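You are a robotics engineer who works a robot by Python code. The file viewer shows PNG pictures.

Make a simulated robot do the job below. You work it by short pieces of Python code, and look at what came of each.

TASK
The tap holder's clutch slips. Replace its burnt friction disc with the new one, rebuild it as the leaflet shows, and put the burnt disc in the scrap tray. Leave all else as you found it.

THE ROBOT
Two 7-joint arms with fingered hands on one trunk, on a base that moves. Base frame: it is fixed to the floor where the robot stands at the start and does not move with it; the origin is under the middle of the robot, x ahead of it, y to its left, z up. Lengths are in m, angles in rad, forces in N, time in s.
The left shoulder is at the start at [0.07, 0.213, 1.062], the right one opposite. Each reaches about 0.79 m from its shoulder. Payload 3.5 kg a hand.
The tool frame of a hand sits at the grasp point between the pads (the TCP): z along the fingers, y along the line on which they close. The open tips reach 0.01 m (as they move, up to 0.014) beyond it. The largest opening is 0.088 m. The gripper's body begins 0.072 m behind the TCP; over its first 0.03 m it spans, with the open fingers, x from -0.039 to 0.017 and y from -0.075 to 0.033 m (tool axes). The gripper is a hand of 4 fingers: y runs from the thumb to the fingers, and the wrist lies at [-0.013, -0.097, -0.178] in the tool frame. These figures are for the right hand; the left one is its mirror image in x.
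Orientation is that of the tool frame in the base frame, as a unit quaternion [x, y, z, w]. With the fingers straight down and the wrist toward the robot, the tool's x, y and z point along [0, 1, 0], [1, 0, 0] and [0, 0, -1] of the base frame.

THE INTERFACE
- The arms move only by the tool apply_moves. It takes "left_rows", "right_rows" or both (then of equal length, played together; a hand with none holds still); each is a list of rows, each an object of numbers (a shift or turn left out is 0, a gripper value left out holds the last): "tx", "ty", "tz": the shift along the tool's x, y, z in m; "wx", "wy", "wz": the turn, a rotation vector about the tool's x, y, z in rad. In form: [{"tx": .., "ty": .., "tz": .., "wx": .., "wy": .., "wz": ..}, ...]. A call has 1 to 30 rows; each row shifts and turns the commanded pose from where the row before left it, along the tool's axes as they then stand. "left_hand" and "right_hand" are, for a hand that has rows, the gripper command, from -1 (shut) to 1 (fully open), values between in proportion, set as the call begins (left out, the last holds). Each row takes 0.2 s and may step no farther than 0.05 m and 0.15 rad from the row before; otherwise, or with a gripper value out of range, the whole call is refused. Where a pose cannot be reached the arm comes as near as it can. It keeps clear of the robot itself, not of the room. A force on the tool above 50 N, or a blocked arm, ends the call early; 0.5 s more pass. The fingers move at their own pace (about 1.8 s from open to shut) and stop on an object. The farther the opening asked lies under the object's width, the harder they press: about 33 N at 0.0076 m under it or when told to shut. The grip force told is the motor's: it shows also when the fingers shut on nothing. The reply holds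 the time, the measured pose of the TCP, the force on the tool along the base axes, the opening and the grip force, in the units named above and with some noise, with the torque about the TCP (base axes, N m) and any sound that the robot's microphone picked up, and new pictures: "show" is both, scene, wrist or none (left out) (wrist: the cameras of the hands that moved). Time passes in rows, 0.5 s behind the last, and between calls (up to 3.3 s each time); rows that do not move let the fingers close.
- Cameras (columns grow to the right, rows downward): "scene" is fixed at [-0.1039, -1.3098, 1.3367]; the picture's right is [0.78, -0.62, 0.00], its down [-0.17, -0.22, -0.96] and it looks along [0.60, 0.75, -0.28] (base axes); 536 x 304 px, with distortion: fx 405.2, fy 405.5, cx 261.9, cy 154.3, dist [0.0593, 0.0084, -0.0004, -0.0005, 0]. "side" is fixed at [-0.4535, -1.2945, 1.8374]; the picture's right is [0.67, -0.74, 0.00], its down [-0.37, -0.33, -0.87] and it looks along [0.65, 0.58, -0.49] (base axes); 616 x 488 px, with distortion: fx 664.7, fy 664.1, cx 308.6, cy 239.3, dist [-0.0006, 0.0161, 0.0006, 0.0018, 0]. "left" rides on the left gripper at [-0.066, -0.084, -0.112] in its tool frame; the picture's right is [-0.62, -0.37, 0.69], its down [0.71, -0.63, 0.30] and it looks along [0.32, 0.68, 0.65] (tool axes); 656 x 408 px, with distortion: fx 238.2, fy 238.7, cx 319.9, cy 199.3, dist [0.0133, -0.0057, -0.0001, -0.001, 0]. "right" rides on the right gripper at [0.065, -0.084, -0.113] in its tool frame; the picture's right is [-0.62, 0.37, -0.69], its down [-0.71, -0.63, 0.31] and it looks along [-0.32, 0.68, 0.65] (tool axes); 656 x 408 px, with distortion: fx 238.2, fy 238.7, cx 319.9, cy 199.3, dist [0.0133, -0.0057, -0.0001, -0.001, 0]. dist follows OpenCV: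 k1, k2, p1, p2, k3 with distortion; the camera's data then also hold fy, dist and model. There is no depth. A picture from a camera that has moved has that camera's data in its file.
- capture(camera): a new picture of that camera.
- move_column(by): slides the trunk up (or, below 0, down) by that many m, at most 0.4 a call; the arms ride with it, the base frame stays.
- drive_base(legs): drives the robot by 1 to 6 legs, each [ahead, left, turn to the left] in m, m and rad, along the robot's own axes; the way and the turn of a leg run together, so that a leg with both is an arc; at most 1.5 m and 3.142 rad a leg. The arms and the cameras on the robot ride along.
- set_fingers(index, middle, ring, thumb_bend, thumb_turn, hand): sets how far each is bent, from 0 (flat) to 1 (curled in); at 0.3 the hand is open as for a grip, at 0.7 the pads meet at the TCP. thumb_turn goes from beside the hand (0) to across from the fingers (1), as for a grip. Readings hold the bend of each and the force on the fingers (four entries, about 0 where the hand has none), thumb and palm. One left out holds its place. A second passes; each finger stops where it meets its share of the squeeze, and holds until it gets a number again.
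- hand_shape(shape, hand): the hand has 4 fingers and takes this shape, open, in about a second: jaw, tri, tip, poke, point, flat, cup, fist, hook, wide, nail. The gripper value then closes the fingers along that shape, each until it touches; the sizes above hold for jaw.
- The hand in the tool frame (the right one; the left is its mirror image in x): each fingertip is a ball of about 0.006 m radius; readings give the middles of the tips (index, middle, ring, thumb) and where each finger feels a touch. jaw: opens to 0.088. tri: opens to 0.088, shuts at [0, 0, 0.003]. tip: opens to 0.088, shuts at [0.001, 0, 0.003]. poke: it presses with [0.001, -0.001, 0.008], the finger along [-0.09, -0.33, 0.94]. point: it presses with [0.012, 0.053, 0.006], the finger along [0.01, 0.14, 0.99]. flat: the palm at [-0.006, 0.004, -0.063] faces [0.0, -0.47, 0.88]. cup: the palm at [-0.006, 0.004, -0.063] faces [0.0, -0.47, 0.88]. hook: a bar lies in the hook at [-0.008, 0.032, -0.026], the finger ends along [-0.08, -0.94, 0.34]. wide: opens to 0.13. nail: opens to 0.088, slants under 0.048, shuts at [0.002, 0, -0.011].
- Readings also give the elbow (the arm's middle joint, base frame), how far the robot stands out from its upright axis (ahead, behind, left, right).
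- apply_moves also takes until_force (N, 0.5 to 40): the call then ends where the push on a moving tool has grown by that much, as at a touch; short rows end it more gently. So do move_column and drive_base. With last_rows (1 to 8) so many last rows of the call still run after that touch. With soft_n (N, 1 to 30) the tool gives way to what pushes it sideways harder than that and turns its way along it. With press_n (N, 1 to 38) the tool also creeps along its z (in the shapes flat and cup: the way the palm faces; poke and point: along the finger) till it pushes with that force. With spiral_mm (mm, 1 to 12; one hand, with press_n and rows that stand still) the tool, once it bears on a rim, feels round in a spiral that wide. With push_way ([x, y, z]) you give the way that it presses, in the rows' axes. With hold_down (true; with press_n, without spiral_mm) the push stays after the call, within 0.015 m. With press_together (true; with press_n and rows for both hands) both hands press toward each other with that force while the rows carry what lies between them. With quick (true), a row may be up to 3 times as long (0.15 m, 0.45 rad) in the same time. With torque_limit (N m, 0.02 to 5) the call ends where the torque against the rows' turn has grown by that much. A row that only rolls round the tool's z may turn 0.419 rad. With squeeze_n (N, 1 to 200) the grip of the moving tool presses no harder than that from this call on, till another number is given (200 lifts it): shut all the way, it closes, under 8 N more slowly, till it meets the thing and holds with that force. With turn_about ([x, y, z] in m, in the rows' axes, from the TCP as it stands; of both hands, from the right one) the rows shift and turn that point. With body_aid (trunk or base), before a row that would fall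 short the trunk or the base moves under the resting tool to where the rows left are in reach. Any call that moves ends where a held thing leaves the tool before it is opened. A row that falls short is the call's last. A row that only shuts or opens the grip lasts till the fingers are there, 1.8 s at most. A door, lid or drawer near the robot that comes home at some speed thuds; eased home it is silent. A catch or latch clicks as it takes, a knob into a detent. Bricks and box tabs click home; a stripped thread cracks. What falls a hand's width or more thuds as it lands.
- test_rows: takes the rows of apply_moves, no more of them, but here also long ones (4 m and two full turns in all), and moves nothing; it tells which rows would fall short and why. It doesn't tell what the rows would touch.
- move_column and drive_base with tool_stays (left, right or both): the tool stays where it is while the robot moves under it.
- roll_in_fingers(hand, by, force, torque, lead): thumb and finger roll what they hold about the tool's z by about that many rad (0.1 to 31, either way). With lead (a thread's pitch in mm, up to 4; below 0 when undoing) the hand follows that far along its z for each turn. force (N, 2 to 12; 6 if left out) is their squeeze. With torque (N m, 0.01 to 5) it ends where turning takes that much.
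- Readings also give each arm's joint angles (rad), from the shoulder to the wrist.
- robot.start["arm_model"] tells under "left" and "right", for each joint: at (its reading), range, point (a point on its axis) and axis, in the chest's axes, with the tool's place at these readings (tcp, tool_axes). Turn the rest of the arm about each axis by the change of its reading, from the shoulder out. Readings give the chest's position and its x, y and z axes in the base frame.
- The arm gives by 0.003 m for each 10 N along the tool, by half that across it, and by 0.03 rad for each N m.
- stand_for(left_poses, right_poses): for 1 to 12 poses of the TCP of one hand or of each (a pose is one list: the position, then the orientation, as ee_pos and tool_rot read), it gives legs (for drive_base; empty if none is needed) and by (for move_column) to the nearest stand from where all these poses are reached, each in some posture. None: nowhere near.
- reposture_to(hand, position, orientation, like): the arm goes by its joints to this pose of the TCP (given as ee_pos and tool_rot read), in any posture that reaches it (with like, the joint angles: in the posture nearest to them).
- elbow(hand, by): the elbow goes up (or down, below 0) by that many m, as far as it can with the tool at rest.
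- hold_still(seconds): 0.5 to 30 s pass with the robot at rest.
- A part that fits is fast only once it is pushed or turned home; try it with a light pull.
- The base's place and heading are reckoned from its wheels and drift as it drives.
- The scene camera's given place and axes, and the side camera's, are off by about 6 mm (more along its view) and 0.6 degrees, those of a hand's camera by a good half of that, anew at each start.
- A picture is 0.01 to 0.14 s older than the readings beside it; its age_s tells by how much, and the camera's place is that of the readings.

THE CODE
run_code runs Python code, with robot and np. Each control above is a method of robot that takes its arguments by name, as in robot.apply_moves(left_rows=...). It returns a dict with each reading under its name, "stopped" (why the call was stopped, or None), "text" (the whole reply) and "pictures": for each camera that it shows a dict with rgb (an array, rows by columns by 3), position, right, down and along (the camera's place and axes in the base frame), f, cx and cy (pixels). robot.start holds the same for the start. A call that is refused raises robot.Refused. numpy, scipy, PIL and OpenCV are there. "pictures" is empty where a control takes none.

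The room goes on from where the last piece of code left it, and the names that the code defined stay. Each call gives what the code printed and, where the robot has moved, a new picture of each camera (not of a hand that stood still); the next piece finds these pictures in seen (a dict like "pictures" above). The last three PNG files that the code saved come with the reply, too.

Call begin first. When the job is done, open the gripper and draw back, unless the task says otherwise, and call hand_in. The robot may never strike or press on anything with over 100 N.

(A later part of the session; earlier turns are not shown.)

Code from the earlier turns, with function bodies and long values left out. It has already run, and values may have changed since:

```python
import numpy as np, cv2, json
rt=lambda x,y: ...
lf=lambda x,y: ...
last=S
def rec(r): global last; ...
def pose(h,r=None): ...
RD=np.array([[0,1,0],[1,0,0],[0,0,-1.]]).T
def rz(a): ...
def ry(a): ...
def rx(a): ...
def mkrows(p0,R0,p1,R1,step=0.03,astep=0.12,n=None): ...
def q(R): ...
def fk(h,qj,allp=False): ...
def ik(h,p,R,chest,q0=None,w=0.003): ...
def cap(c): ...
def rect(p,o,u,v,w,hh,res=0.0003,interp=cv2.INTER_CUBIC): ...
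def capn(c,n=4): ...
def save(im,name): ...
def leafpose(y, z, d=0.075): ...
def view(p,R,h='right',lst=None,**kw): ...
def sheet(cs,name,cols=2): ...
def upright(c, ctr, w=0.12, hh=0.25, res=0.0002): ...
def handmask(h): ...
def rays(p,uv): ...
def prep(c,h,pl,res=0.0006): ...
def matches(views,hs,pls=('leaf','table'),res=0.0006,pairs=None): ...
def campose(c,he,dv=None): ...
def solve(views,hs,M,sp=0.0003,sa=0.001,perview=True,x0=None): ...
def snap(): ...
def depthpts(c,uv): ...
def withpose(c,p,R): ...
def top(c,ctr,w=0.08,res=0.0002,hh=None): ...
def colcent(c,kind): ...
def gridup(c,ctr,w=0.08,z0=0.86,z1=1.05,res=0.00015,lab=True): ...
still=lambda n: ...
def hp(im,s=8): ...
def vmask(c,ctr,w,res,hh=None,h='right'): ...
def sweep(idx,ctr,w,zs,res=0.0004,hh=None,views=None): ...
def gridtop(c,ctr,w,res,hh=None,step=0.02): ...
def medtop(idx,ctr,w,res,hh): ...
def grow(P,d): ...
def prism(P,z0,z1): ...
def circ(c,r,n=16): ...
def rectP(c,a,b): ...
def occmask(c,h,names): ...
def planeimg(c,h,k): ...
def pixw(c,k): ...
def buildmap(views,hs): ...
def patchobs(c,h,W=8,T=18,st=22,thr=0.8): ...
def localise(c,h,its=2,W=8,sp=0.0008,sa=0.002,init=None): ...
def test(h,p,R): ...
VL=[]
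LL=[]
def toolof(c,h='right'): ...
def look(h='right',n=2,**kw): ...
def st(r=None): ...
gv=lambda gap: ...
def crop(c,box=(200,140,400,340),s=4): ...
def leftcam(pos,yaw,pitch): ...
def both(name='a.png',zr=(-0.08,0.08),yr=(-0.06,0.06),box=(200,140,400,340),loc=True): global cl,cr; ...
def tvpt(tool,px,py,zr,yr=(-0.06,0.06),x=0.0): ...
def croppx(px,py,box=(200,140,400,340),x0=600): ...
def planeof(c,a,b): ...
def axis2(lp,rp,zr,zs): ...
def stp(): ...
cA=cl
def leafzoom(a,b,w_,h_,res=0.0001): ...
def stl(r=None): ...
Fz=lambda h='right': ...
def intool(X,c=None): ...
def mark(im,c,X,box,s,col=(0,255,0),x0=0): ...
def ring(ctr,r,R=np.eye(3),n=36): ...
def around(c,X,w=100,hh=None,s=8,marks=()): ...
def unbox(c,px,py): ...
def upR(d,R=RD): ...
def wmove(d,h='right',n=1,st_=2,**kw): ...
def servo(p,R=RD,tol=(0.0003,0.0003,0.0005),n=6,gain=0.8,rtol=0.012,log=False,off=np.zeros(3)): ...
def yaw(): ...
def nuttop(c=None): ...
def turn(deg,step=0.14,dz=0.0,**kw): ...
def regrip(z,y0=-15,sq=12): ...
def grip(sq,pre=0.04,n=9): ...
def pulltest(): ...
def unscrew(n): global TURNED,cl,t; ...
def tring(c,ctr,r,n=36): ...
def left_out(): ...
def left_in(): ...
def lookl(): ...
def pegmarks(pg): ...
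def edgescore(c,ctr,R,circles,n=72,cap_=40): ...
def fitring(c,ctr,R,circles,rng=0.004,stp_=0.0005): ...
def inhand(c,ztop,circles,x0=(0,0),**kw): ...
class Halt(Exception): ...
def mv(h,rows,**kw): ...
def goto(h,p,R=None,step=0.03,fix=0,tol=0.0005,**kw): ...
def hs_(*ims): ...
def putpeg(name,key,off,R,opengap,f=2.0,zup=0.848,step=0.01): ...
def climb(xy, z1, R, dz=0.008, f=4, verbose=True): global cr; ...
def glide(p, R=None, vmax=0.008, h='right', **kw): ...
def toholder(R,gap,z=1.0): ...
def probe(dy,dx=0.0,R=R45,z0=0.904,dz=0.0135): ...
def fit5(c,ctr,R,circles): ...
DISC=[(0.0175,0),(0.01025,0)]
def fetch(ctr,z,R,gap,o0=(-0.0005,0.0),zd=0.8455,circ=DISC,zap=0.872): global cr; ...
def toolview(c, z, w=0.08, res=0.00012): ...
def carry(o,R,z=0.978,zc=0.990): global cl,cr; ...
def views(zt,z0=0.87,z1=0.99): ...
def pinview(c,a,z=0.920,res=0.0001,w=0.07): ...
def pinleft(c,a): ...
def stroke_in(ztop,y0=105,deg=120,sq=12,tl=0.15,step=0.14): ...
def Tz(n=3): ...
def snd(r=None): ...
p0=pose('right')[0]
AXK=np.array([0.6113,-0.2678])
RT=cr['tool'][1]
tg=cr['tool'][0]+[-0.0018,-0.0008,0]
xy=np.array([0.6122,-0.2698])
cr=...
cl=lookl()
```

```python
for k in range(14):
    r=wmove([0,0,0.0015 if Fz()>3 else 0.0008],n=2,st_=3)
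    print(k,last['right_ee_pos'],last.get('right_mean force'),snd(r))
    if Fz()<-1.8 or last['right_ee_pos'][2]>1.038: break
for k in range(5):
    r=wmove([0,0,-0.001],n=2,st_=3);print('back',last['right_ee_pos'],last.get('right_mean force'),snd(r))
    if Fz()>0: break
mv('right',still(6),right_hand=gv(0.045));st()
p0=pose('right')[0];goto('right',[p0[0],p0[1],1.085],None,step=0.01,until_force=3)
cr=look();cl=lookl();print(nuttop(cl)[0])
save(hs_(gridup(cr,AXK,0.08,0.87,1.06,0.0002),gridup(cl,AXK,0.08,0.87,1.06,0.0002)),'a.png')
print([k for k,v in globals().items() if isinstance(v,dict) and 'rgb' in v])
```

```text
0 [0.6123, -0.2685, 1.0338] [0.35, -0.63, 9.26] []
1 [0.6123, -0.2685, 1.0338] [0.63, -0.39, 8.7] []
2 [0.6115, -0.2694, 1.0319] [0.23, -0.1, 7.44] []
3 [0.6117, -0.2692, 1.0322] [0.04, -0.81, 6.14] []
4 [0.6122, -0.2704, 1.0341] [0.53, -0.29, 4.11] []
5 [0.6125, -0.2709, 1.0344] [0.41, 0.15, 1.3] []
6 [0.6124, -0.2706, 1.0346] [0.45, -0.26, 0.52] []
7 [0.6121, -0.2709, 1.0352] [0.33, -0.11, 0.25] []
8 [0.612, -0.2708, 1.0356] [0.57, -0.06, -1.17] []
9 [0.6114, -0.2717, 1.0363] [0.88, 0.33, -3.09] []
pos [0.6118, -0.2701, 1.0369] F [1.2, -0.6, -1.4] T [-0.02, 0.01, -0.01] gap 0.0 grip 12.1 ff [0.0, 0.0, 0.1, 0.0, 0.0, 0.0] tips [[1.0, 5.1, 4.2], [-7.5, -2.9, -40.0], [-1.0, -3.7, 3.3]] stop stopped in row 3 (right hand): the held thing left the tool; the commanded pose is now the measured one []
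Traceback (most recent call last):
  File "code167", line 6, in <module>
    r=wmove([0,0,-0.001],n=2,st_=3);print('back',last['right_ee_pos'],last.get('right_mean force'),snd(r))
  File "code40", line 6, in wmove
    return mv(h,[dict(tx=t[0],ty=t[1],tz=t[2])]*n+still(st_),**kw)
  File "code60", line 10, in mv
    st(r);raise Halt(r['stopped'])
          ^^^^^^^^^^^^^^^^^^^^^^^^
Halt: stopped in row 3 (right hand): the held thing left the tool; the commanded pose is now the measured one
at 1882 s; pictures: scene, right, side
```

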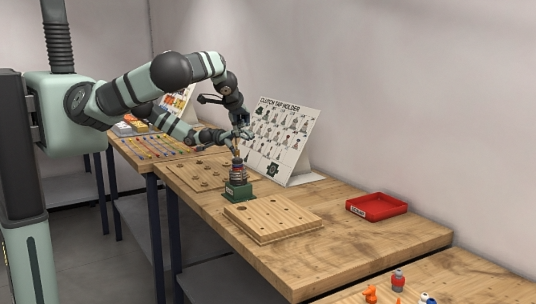

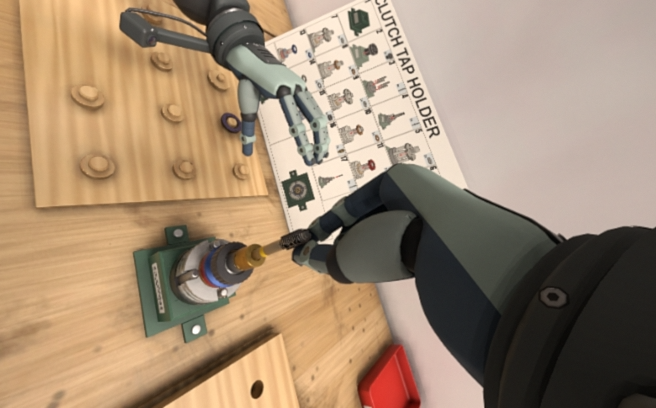

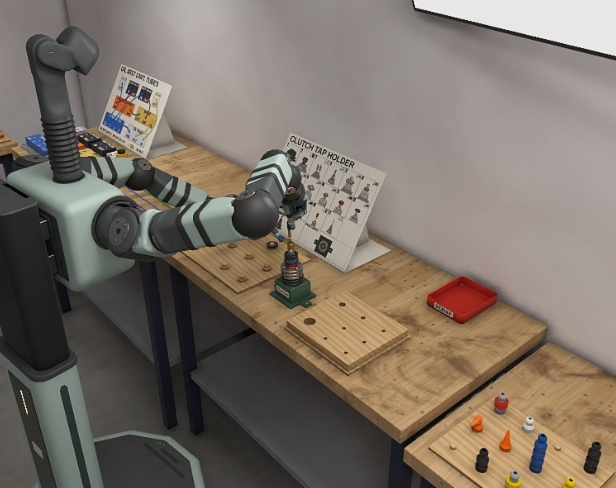

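```python
cl0=lookl()
mv('right',still(7),right_hand=gv(0.045));st();print(snd())
cr=look();cl=lookl();print(nuttop(cl)[0])
save(hs_(gridup(cl0,AXK,0.08,0.87,1.06,0.0002),gridup(cr,AXK,0.08,0.87,1.06,0.0002),gridup(cl,AXK,0.08,0.87,1.06,0.0002)),'a.png')
```

```text
pos [0.612, -0.2702, 1.0366] F [0.12, 0.13, 0.11] T [0.0, -0.02, -0.02] gap 0.044 grip 0.1 ff [0.0, 0.0, 0.0, 0.0, 0.1, 0.0] tips [[0.1, 27.3, 2.7], [-7.5, -2.9, -40.0], [-0.1, -28.5, 3.1]] stop None []
[]
[0.9528 0.9524]
at 1885 s; pictures: scene, right, side, a.png
```

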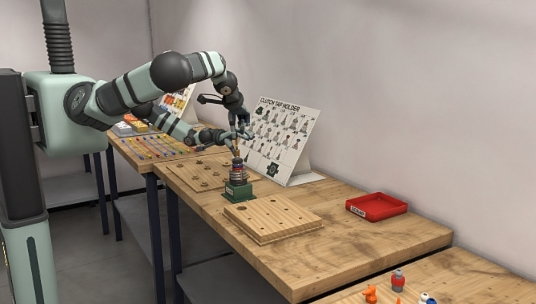

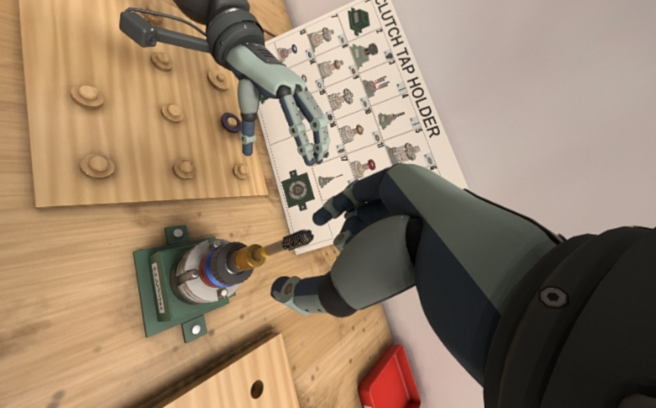

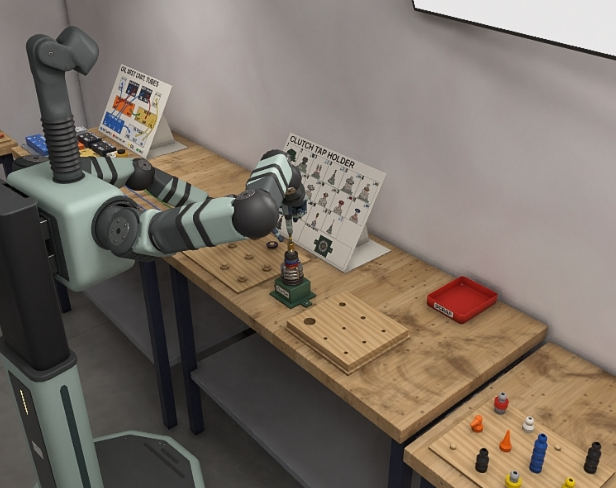

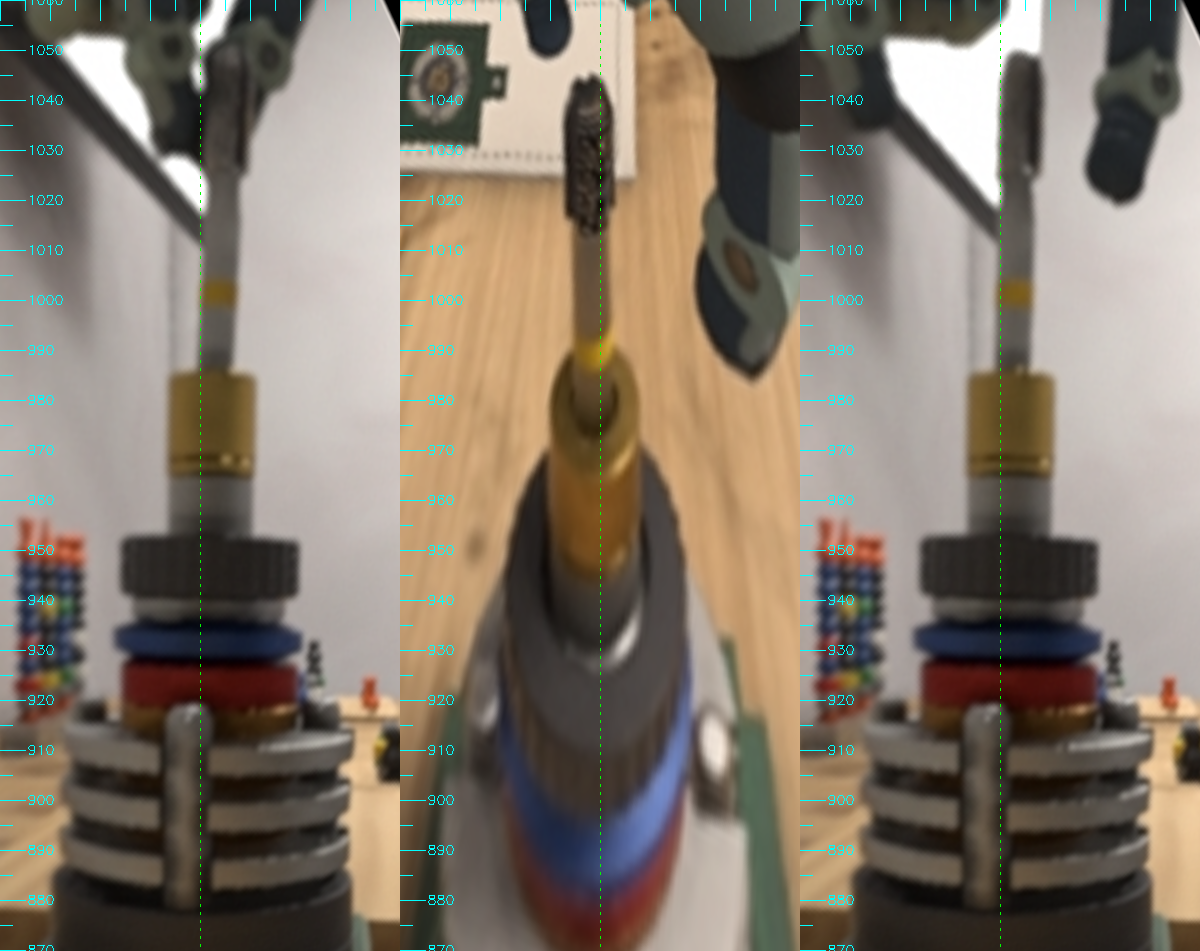

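```python
RP=rz(30)@RD;oT=np.array([0.0003,0,0])
tg=np.array([0.6074,-0.2652,1.0365])-RP@oT
glide(tg,RP,vmax=0.002,until_force=2)
mv('right',still(4),right_hand=gv(0.02),squeeze_n=8)
cr=servo(tg,RP,tol=(0.0003,0.0003,0.001),n=4);cl=lookl();st()
p,R=cr['tool'];print(p)
save(hs_(gridup(cr,p[:2],0.05,1.0,1.07,0.0001),gridup(cl,p[:2],0.05,1.0,1.07,0.0001)),'a.png')
```

```text
servo 4 err mm [0.24 0.09 0.11] mrad [3. 0. 4.] sd 0.25
pos [0.6066, -0.2662, 1.0378] F [-0.34, -0.23, 0.08] T [-0.04, 0.01, 0.0] gap 0.0187 grip 0.0 ff [0.1, 0.0, 0.0, 0.0, 0.0, 0.1] tips [[0.0, 15.8, 4.3], [-7.0, -3.7, -40.8], [0.6, -16.9, 3.3]] stop None []
[ 0.6073 -0.2656  1.0364]
at 1892 s; pictures: scene, right, side, a.png
```

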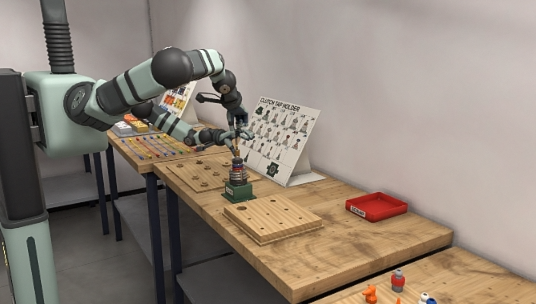

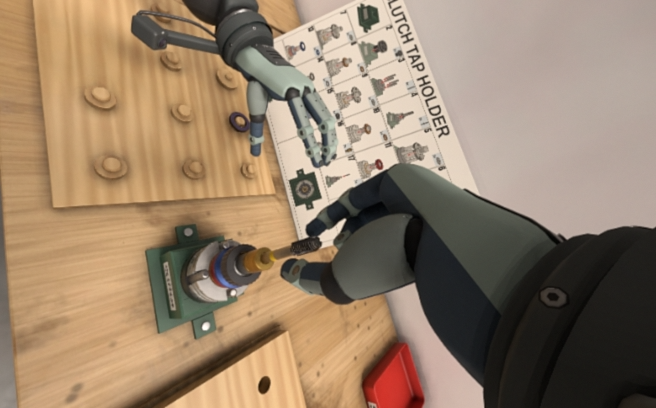

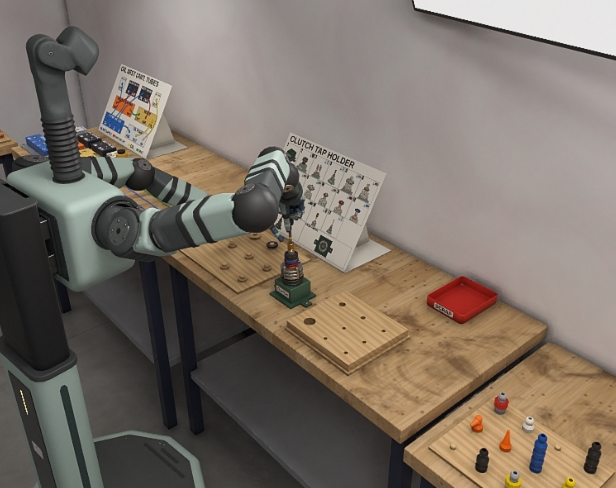

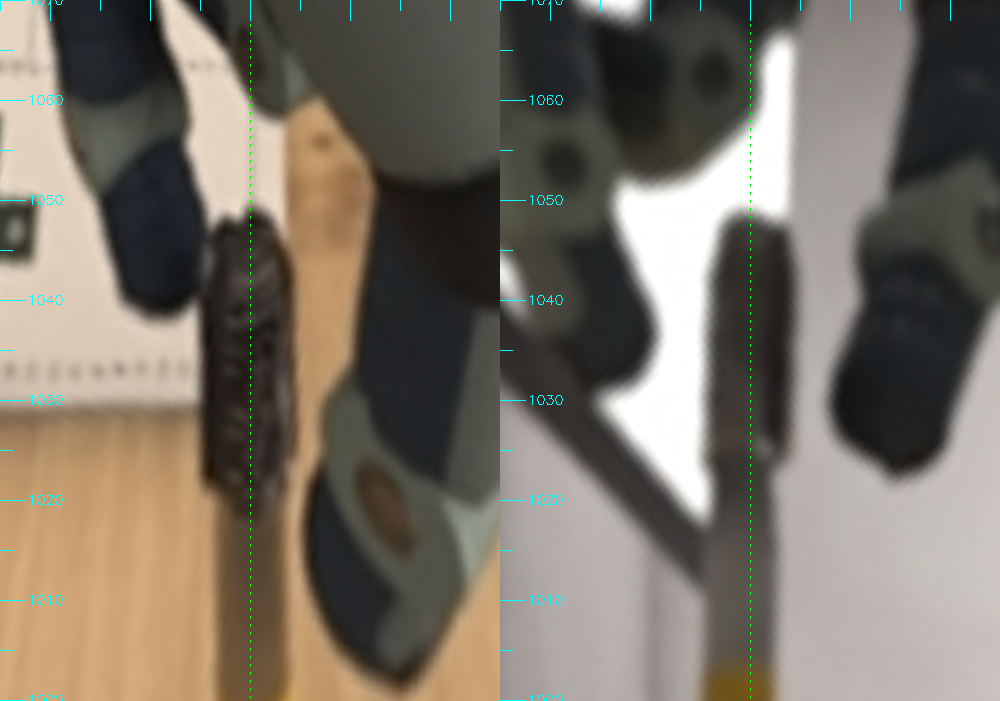

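```python
mv('right',still(6),right_hand=-1,squeeze_n=8);st()
cr=look();xy=np.array([0.6114,-0.2682])-(RP@np.array([0.0006,0.0003,0]))[:2]
for k in range(8):
    e=np.clip((xy-cr['tool'][0][:2])*0.7,-0.0015,0.0015)
    dz=-0.0012 if Fz()<4.5 else 0
    r=wmove([*e,dz],n=3,st_=3,until_force=5);cr=look()
    print(k,(cr['tool'][0]*1e3).round(1),last.get('right_mean force'),last['right_finger forces'],last.get('right_touch',[0])[0],snd(r),bool(r['stopped']))
    if r['stopped'] or (Fz()>4.5 and np.linalg.norm(xy-cr['tool'][0][:2])<0.0007): break
cl=lookl();st();print(nuttop(cl)[0])
save(hs_(gridup(cr,AXK,0.08,0.87,1.06,0.0002),gridup(cl,AXK,0.08,0.87,1.06,0.0002)),'a.png')
```

```text
pos [0.6066, -0.2662, 1.0374] F [0.34, 0.13, 0.01] T [0.01, 0.0, 0.01] gap 0.0044 grip 8.6 ff [7.2, 0.0, 0.0, 0.0, 7.2, 0.0] tips [[1.5, 8.0, 4.1], [-6.9, -1.9, -49.3], [0.3, -9.1, 1.7]] stop None [('right_touch', [[0.0004, 0.0051, 0.0039], None, None, [-0.0001, -0.0051, 0.0028]])]
0 [ 608.5 -266.3 1035.8] [0.53, -0.16, 0.3] [7.4, 0.0, 0.0, 0.0, 7.2, 0.0] [0.0005, 0.0054, 0.0041] [] False
1 [ 611.  -267.5 1035.2] [-0.11, 0.49, 1.82] [8.0, 0.0, 0.0, 0.0, 7.8, 0.1] [0.0004, 0.0049, 0.0031] [] False
2 [ 610.9 -268.4 1035.2] [0.5, 1.04, 2.33] [8.3, 0.1, 0.0, 0.0, 7.6, 0.0] [0.0004, 0.0043, 0.0045] [] False
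3 [ 611.7 -268.4 1034.5] [-0.33, 0.37, 5.48] [8.1, 0.0, 0.1, 0.0, 8.3, 0.0] [0.0001, 0.0046, 0.0038] [] False
pos [0.6113, -0.2681, 1.0344] F [-0.33, 0.37, 5.48] T [0.04, 0.0, 0.0] gap 0.0047 grip 7.5 ff [8.1, 0.0, 0.1, 0.0, 8.3, 0.0] tips [[1.5, 8.0, 4.1], [-6.9, -1.9, -49.3], [0.3, -9.1, 1.7]] stop None [('right_touch', [[0.0001, 0.0046, 0.0038], None, None, [0.0002, -0.004, 0.0024]])]
[0.9525 0.9521]
at 1899 s; pictures: scene, right, side, a.png
```

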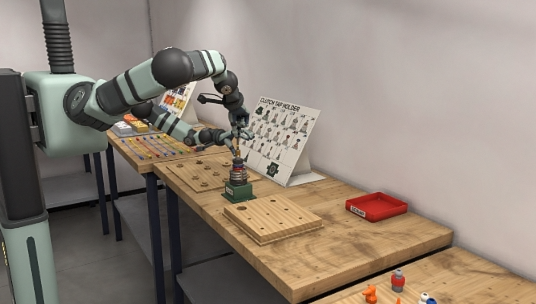

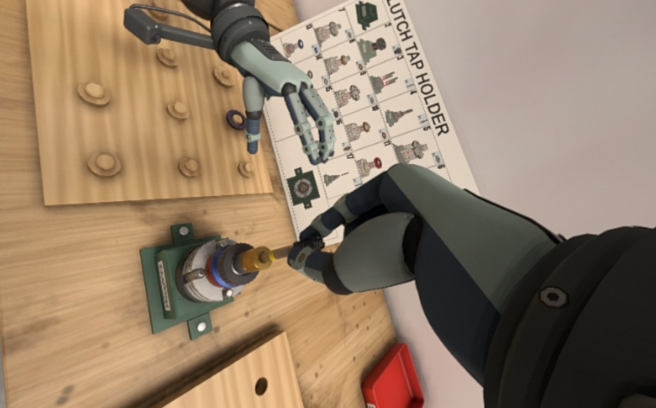

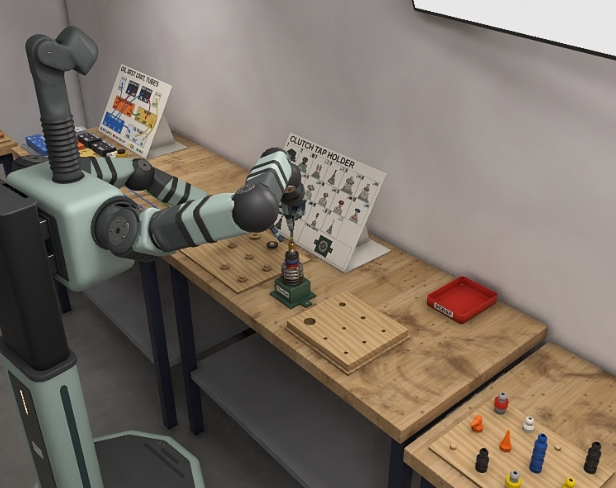

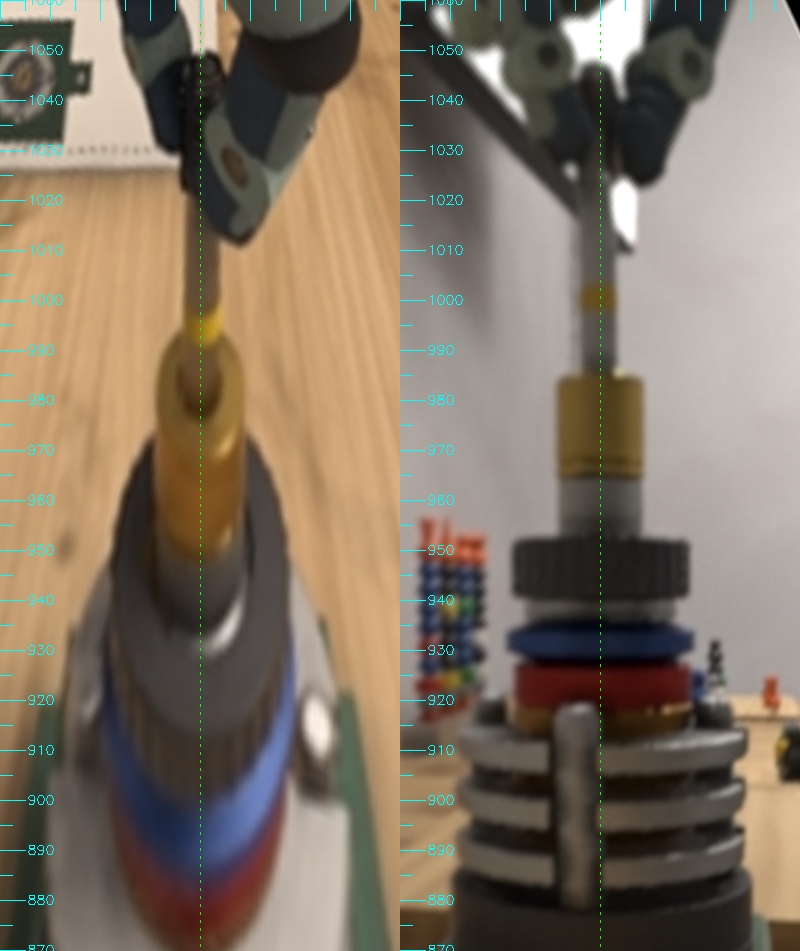

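```python
wmove([0,0,0.0015],n=2,st_=3);stp()
mv('right',still(6),right_hand=gv(0.05));st();print(snd())
p0=pose('right')[0];goto('right',[p0[0],p0[1],1.085],None,step=0.01,until_force=3)
cr=look();cl=lookl();print(nuttop(cl)[0])
save(hs_(gridup(cr,AXK,0.08,0.87,1.06,0.0002),gridup(cl,AXK,0.08,0.87,1.06,0.0002)),'a.png')
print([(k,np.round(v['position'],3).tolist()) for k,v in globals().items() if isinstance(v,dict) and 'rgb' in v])
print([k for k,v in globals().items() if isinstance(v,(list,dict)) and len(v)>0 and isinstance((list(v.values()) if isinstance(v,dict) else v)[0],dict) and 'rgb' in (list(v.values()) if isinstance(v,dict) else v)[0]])
```

```text
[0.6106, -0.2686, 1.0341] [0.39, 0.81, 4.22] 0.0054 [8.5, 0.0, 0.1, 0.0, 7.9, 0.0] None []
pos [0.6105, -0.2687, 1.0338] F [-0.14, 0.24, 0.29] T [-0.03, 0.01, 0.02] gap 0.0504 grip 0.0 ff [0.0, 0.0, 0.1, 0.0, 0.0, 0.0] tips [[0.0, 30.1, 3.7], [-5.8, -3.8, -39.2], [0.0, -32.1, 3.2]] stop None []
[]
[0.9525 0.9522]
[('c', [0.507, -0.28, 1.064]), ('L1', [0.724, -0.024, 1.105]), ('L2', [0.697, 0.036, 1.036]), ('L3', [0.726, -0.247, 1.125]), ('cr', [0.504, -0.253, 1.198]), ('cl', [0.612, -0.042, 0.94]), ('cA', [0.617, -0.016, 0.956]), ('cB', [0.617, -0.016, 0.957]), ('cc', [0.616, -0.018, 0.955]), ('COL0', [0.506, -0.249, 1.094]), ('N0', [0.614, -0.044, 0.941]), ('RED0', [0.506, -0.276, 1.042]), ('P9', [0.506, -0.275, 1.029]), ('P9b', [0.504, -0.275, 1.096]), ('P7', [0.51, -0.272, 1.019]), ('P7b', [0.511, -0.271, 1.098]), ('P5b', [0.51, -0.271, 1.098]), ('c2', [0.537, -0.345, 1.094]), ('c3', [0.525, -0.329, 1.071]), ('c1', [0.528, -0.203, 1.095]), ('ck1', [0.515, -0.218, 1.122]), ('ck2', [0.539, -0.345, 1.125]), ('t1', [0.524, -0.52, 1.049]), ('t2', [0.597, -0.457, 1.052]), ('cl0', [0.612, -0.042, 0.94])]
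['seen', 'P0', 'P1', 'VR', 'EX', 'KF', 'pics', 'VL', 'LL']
at 1906 s; pictures: scene, right, side, a.png
```

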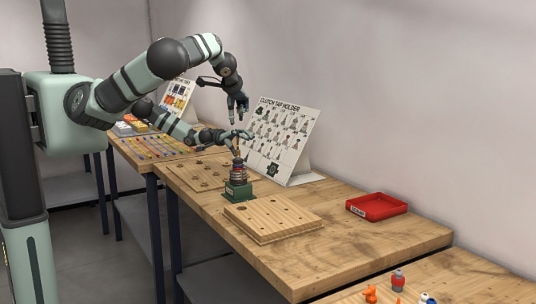

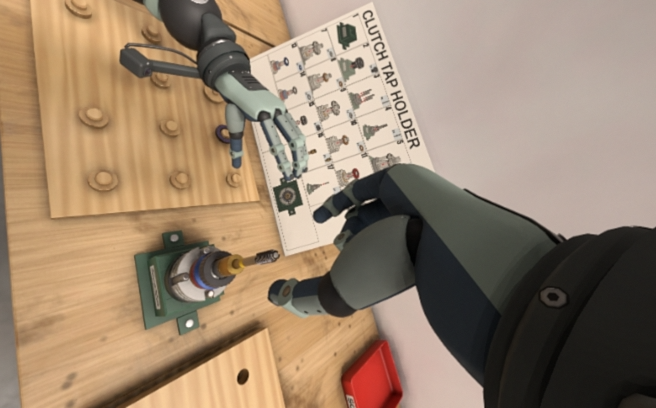

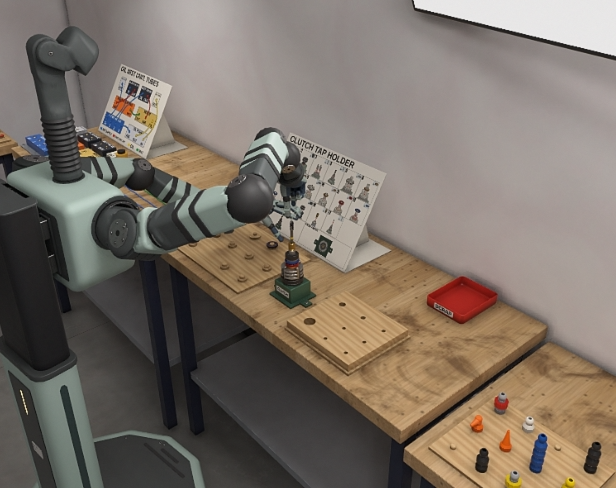

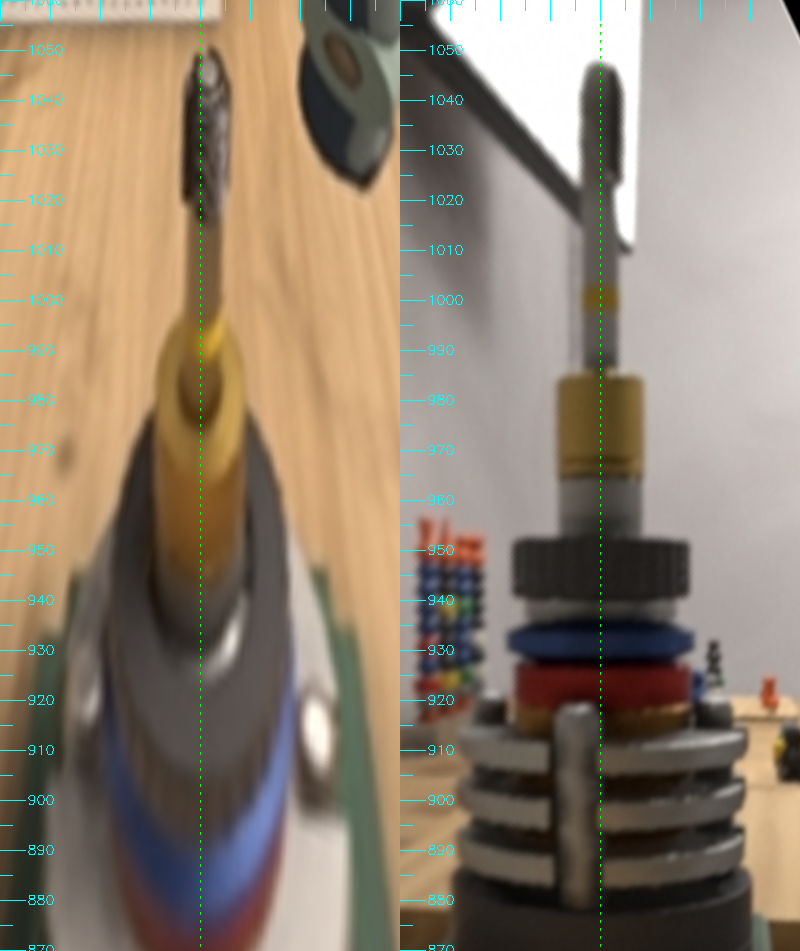

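```python
for nm in ['VL','LL']:
    v=globals()[nm];v=list(v.values()) if isinstance(v,dict) else v
    print(nm,[np.round(x['position'],3).tolist() for x in v])
v=LL if isinstance(LL,list) else list(LL.values())
w=VL if isinstance(VL,list) else list(VL.values())
ims=[gridup(x,AXK,0.07,0.87,1.06,0.0002) for x in (w[-1],v[-1],cA)]+[gridup(cl,AXK,0.07,0.87,1.06,0.0002)]
save(hs_(*ims),'a.png')
```

```text
VL [[0.524, 0.208, 1.097], [0.604, 0.147, 0.976], [0.651, 0.094, 0.941]]
LL [[0.524, 0.209, 1.099], [0.605, 0.15, 0.978], [0.652, 0.097, 0.943]]
at 1906 s; pictures: a.png
```

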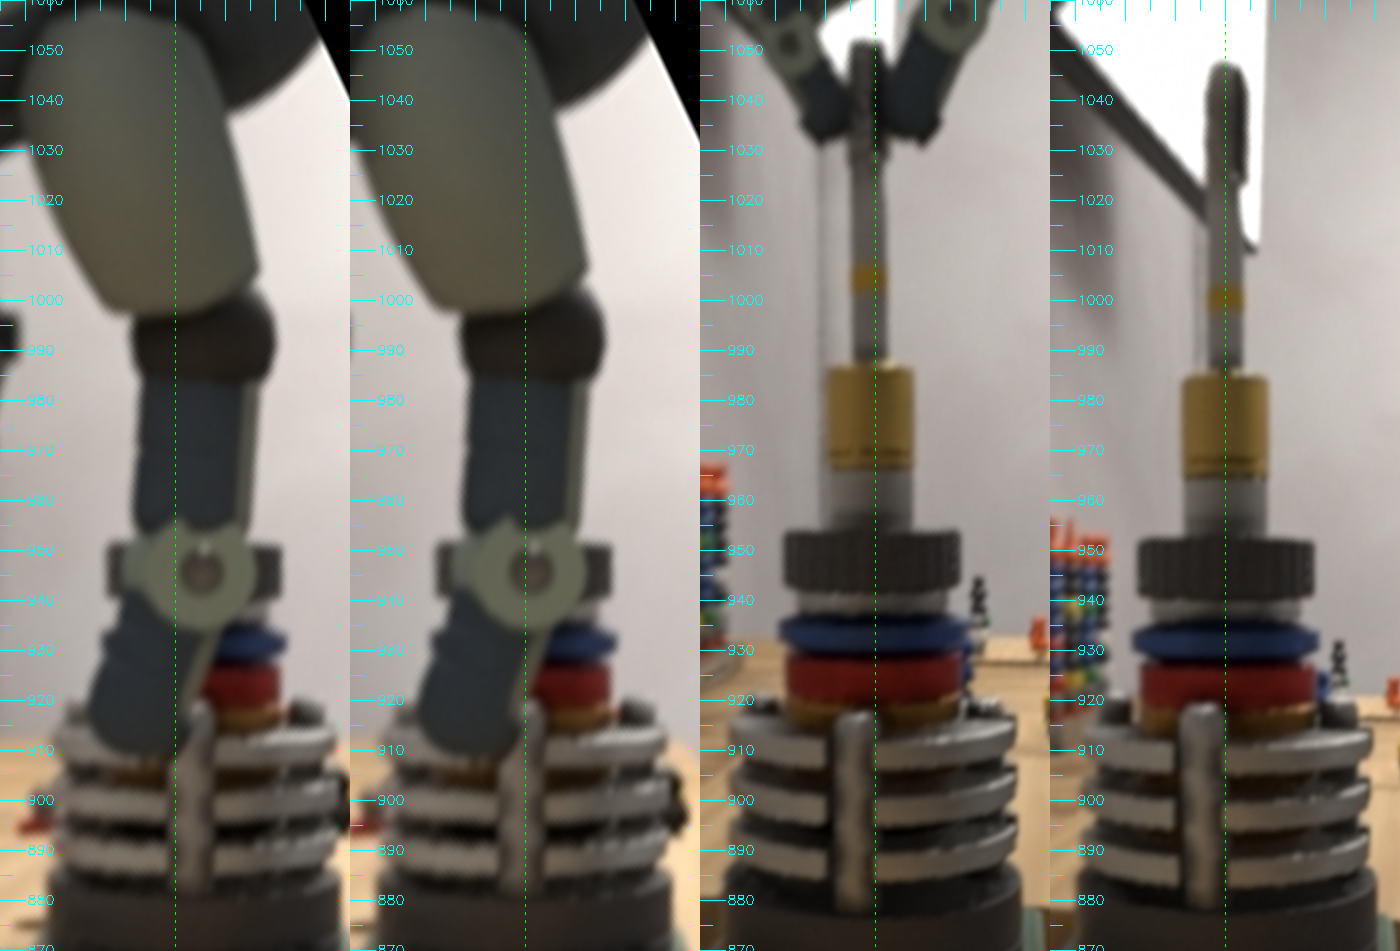

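```python
def segd(a,b,q):
    d=b-a;t=np.clip((q-a)@d/(d@d),0,1);return np.linalg.norm(a+t*d-q)
def clear():
    p,R=pose('right');w=p+R@np.array([-0.013,-0.097,-0.178]);e=np.array(last['right_elbow']);cam=p+R@np.array([0.065,-0.084,-0.113])
    Q=[np.array([*AXK,z]) for z in (0.95,1.0,1.048)]
    return dict(fore=round(min(segd(e,w,q) for q in Q),3),hand=round(min(segd(p,w,q) for q in Q),3),cam=round(min(np.linalg.norm(cam-q) for q in Q),3),elbow=e.round(3).tolist())
left_out()
BC=np.array([0.7436,-0.0579]);R0_=rz(0)@RD
p0=pose('right')[0];goto('right',[p0[0],p0[1],1.10],None,step=0.01)
rec(robot.hand_shape(shape='tri',hand='right'))
print(test('right',[*BC,1.09],R0_))
goto('right',[0.70,-0.09,1.10],R0_,step=0.02,right_hand=gv(0.047));print(clear())
for z in (1.05,1.0,0.96,0.92):
    goto('right',[*BC,z],R0_,step=0.015,until_force=4);c_=clear();print(z,c_)
    if c_['fore']<0.10: break
```

```text
every row is in reach
right fingertips at the last pose, as now bent (base frame): [[0.794, -0.052, 1.087], [0.792, -0.066, 1.085], [0.739, -0.08, 1.136], [0.695, -0.059, 1.088]]
{'fore': np.float64(0.281), 'hand': np.float64(0.205), 'cam': np.float64(0.293), 'elbow': [0.409, -0.272, 1.362]}
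1.05 {'fore': np.float64(0.259), 'hand': np.float64(0.238), 'cam': np.float64(0.303), 'elbow': [0.444, -0.229, 1.327]}
1.0 {'fore': np.float64(0.221), 'hand': np.float64(0.219), 'cam': np.float64(0.283), 'elbow': [0.459, -0.239, 1.302]}
0.96 {'fore': np.float64(0.201), 'hand': np.float64(0.214), 'cam': np.float64(0.281), 'elbow': [0.468, -0.233, 1.285]}
0.92 {'fore': np.float64(0.18), 'hand': np.float64(0.207), 'cam': np.float64(0.281), 'elbow': [0.477, -0.229, 1.264]}
at 1926 s; pictures: scene, right, left, side
```

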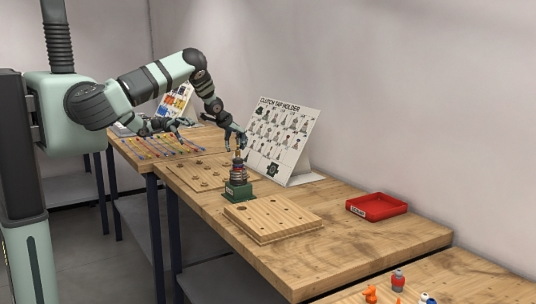

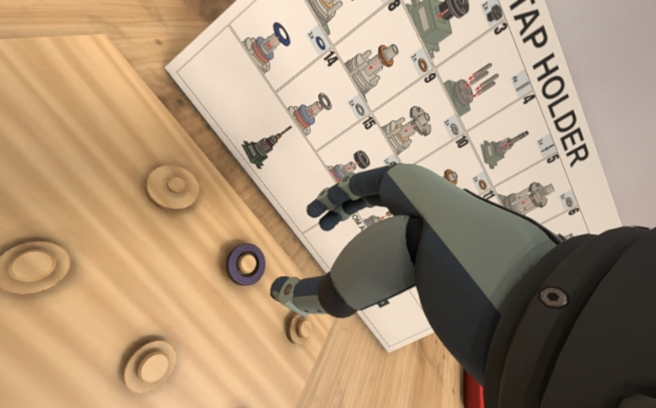

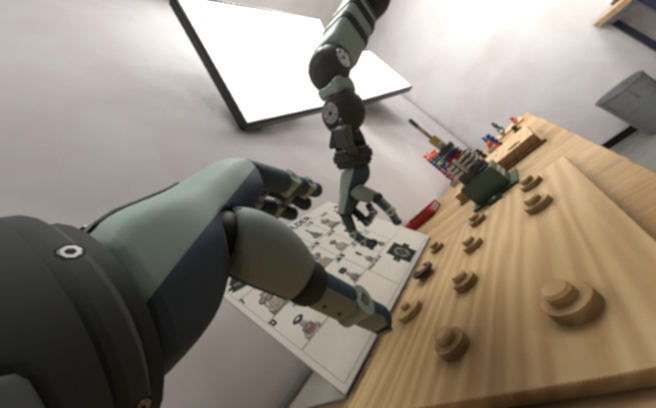

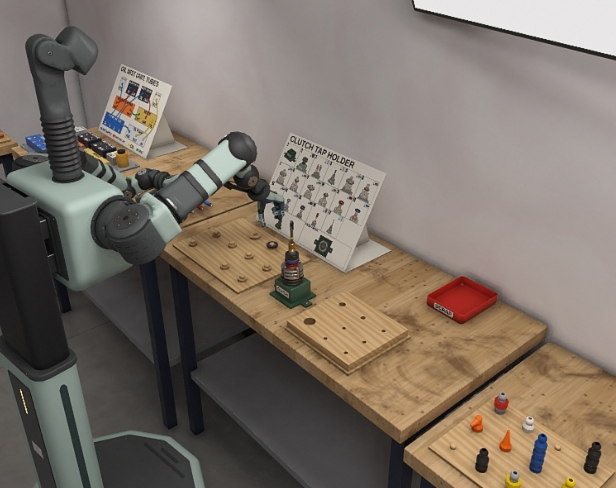

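```python
cr=look();print(cr['tool'][0],cr['inf'])
Xb=fitring(cr,[*BC,0.8405],np.eye(3),DISC,rng=0.003);print(Xb)
im0=gridtop(cr,[0.77,-0.06,0.822],0.16,0.00025,step=0.02)
tg=np.array([*Xb[:2],0.865])-R0_@np.array([-0.0002,-0.0003,0])
goto('right',tg,R0_,step=0.012,until_force=2);print(clear())
cr=servo(tg,R0_,tol=(0.0006,0.0006,0.002),n=2)
Xb=fitring(cr,Xb,np.eye(3),DISC,rng=0.002);print(Xb);tg=np.array([*Xb[:2],0.865])-R0_@np.array([-0.0002,-0.0003,0])
ok=climb(tg[:2],0.8425,R0_,dz=0.011,f=2);assert ok
cr=servo([*tg[:2],0.8417],R0_,tol=(0.0006,0.0006,0.0005),n=3);print(clear(),intool(Xb));st()
save(hs_(im0,around(cr,Xb,140,128,5,[ring(Xb,0.0175),ring(Xb,0.01025)])),'a.png')
```

```text
[ 0.7437 -0.0561  0.9205] {'n': 738, 'sd': 0.11, 'rms': 0.033, 'd': array([-0.3, -0.2,  0.6, -0.1,  0.9,  0.1])}
[ 0.7442 -0.0584  0.8405]
{'fore': np.float64(0.154), 'hand': np.float64(0.199), 'cam': np.float64(0.279), 'elbow': [0.489, -0.222, 1.229]}
servo 1 err mm [-0.34 -0.34 -0.73] mrad [-4. -9. -1.] sd 0.13
[ 0.7442 -0.0581  0.8405]
   at [744.8 -57.8 865.7] F [0.3, -0.26, 0.26] gap 0.046
   at [743.4 -56.6 853.9] F [0.21, 0.14, 0.2] gap 0.046
   at [744.6 -57.7 842.5] F [-0.13, 0.09, 0.29] gap 0.046
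servo 2 err mm [0.39 0.3  0.15] mrad [-4. -9. -1.] sd 0.15
{'fore': np.float64(0.147), 'hand': np.float64(0.2), 'cam': np.float64(0.279), 'elbow': [0.492, -0.218, 1.214]} [0.0001 0.0001 0.0011]
pos [0.7441, -0.0577, 0.8425] F [0.03, -0.01, 0.22] T [0.03, -0.02, 0.0] gap 0.046 grip 0.0 ff [0.0, 0.1, 0.0, 0.0, 0.0, 0.1] tips [[7.2, 29.0, 3.3], [-6.5, 29.1, 3.5], [-0.2, -29.8, 2.5]] stop None []
at 1936 s; pictures: scene, right, side, a.png
```

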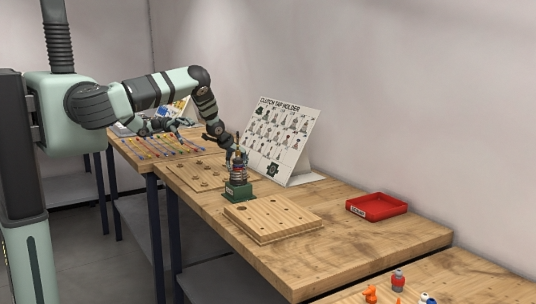

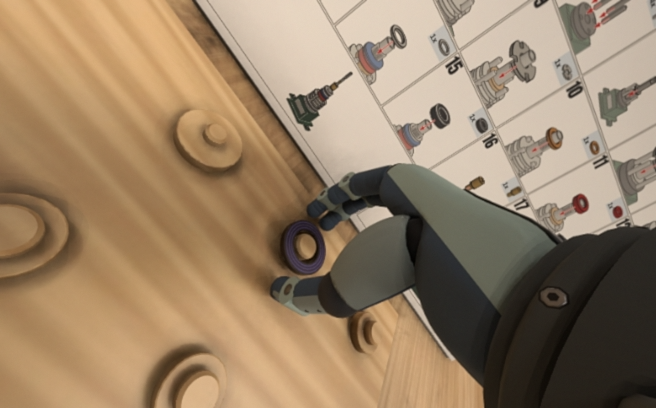

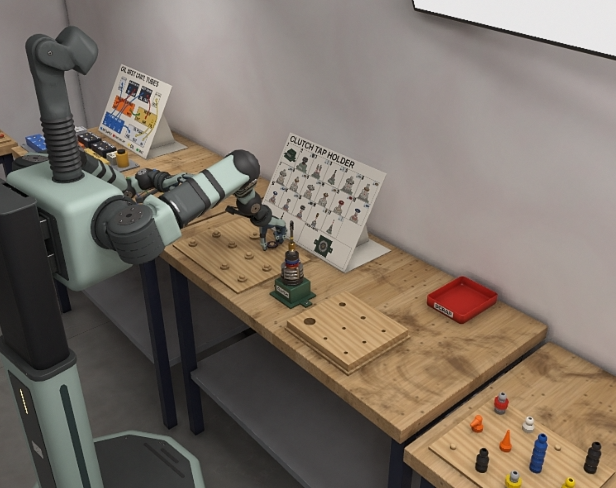

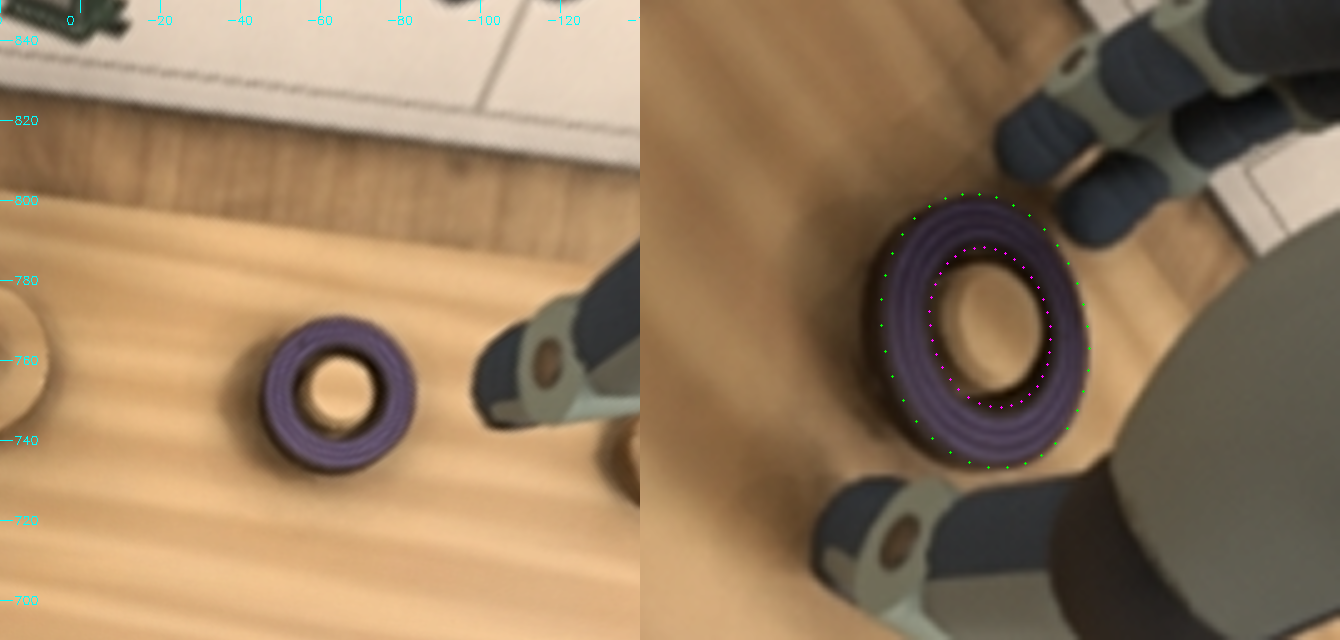

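```python
mv('right',still(8),right_hand=-1,squeeze_n=8);st()
wmove([0,0,0.015],n=6,st_=3);st()
assert min(last['right_finger forces'][:2])>1 and last['right_finger_gap']>0.02
glide([0.72,-0.06,1.115],R0_,vmax=0.016);print(clear());stp()
Rm=rz(-20)@RD
print(test('right',[0.70,-0.50,1.115],Rm))
for y in (-0.2,-0.35,-0.5):
    glide([0.71,y,1.115],rz(-20*(y+0.06)/-0.44)@RD,vmax=0.02);print(clear());stp()
cr=look();print(cr['tool'][0],cr['inf'])
save(gridtop(cr,[0.885,-0.635,0.84],0.24,0.0003,step=0.02),'a.png')
```

```text
pos [0.7441, -0.0577, 0.8426] F [-0.11, 0.03, 0.04] T [-0.01, 0.04, -0.01] gap 0.0288 grip 8.2 ff [3.8, 2.6, 0.0, 0.0, 6.4, 0.1] tips [[7.1, 20.4, 2.7], [-6.5, 20.1, 3.7], [-0.4, -22.4, 3.1]] stop None [('right_touch', [[0.0058, 0.0158, 0.0028], [-0.0048, 0.0171, 0.0027], None, [0.0009, -0.0177, 0.0029]])]
pos [0.7451, -0.0585, 0.8566] F [-0.21, -0.03, -0.18] T [-0.01, -0.03, -0.03] gap 0.028 grip 8.1 ff [4.4, 2.5, 0.1, 0.1, 6.8, 0.0] tips [[6.2, 20.2, 3.8], [-6.5, 20.1, 3.7], [0.4, -20.3, 3.0]] stop None [('right_touch', [[0.0064, 0.0157, 0.0041], [-0.0048, 0.0169, 0.0025], None, [0.0001, -0.0168, 0.0035]])]
{'fore': np.float64(0.308), 'hand': np.float64(0.244), 'cam': np.float64(0.328), 'elbow': [0.415, -0.236, 1.365]}
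[0.7187, -0.0593, 1.1153] [-0.16, -0.29, 0.01] 0.0287 [4.7, 2.5, 0.0, 0.0, 7.0, 0.0] None []
every row is in reach
right fingertips at the last pose, as now bent (base frame): [[0.721, -0.5, 1.111], [0.716, -0.513, 1.111], [0.689, -0.518, 1.169], [0.679, -0.491, 1.111]]
{'fore': np.float64(0.251), 'hand': np.float64(0.135), 'cam': np.float64(0.228), 'elbow': [0.382, -0.334, 1.358]}
[0.7088, -0.2004, 1.1124] [-0.23, -0.01, 0.0] 0.0287 [4.6, 2.6, 0.0, 0.0, 7.1, 0.0] None []
{'fore': np.float64(0.256), 'hand': np.float64(0.145), 'cam': np.float64(0.183), 'elbow': [0.351, -0.396, 1.337]}
[0.7109, -0.349, 1.1159] [-0.01, 0.04, -0.24] 0.0288 [4.7, 2.5, 0.0, 0.1, 6.8, 0.1] None []
{'fore': np.float64(0.323), 'hand': np.float64(0.26), 'cam': np.float64(0.235), 'elbow': [0.346, -0.417, 1.312]}
[0.709, -0.4981, 1.1179] [0.07, 0.01, -0.41] 0.0283 [4.7, 2.4, 0.0, 0.0, 6.8, 0.0] None []
[ 0.7083 -0.4985  1.1178] {'n': 528, 'sd': 0.54, 'rms': 0.068, 'd': array([ 1.1,  0.5,  0.8, -0.2, -0.5,  1. ])}
at 1954 s; pictures: scene, right, side, a.png
```

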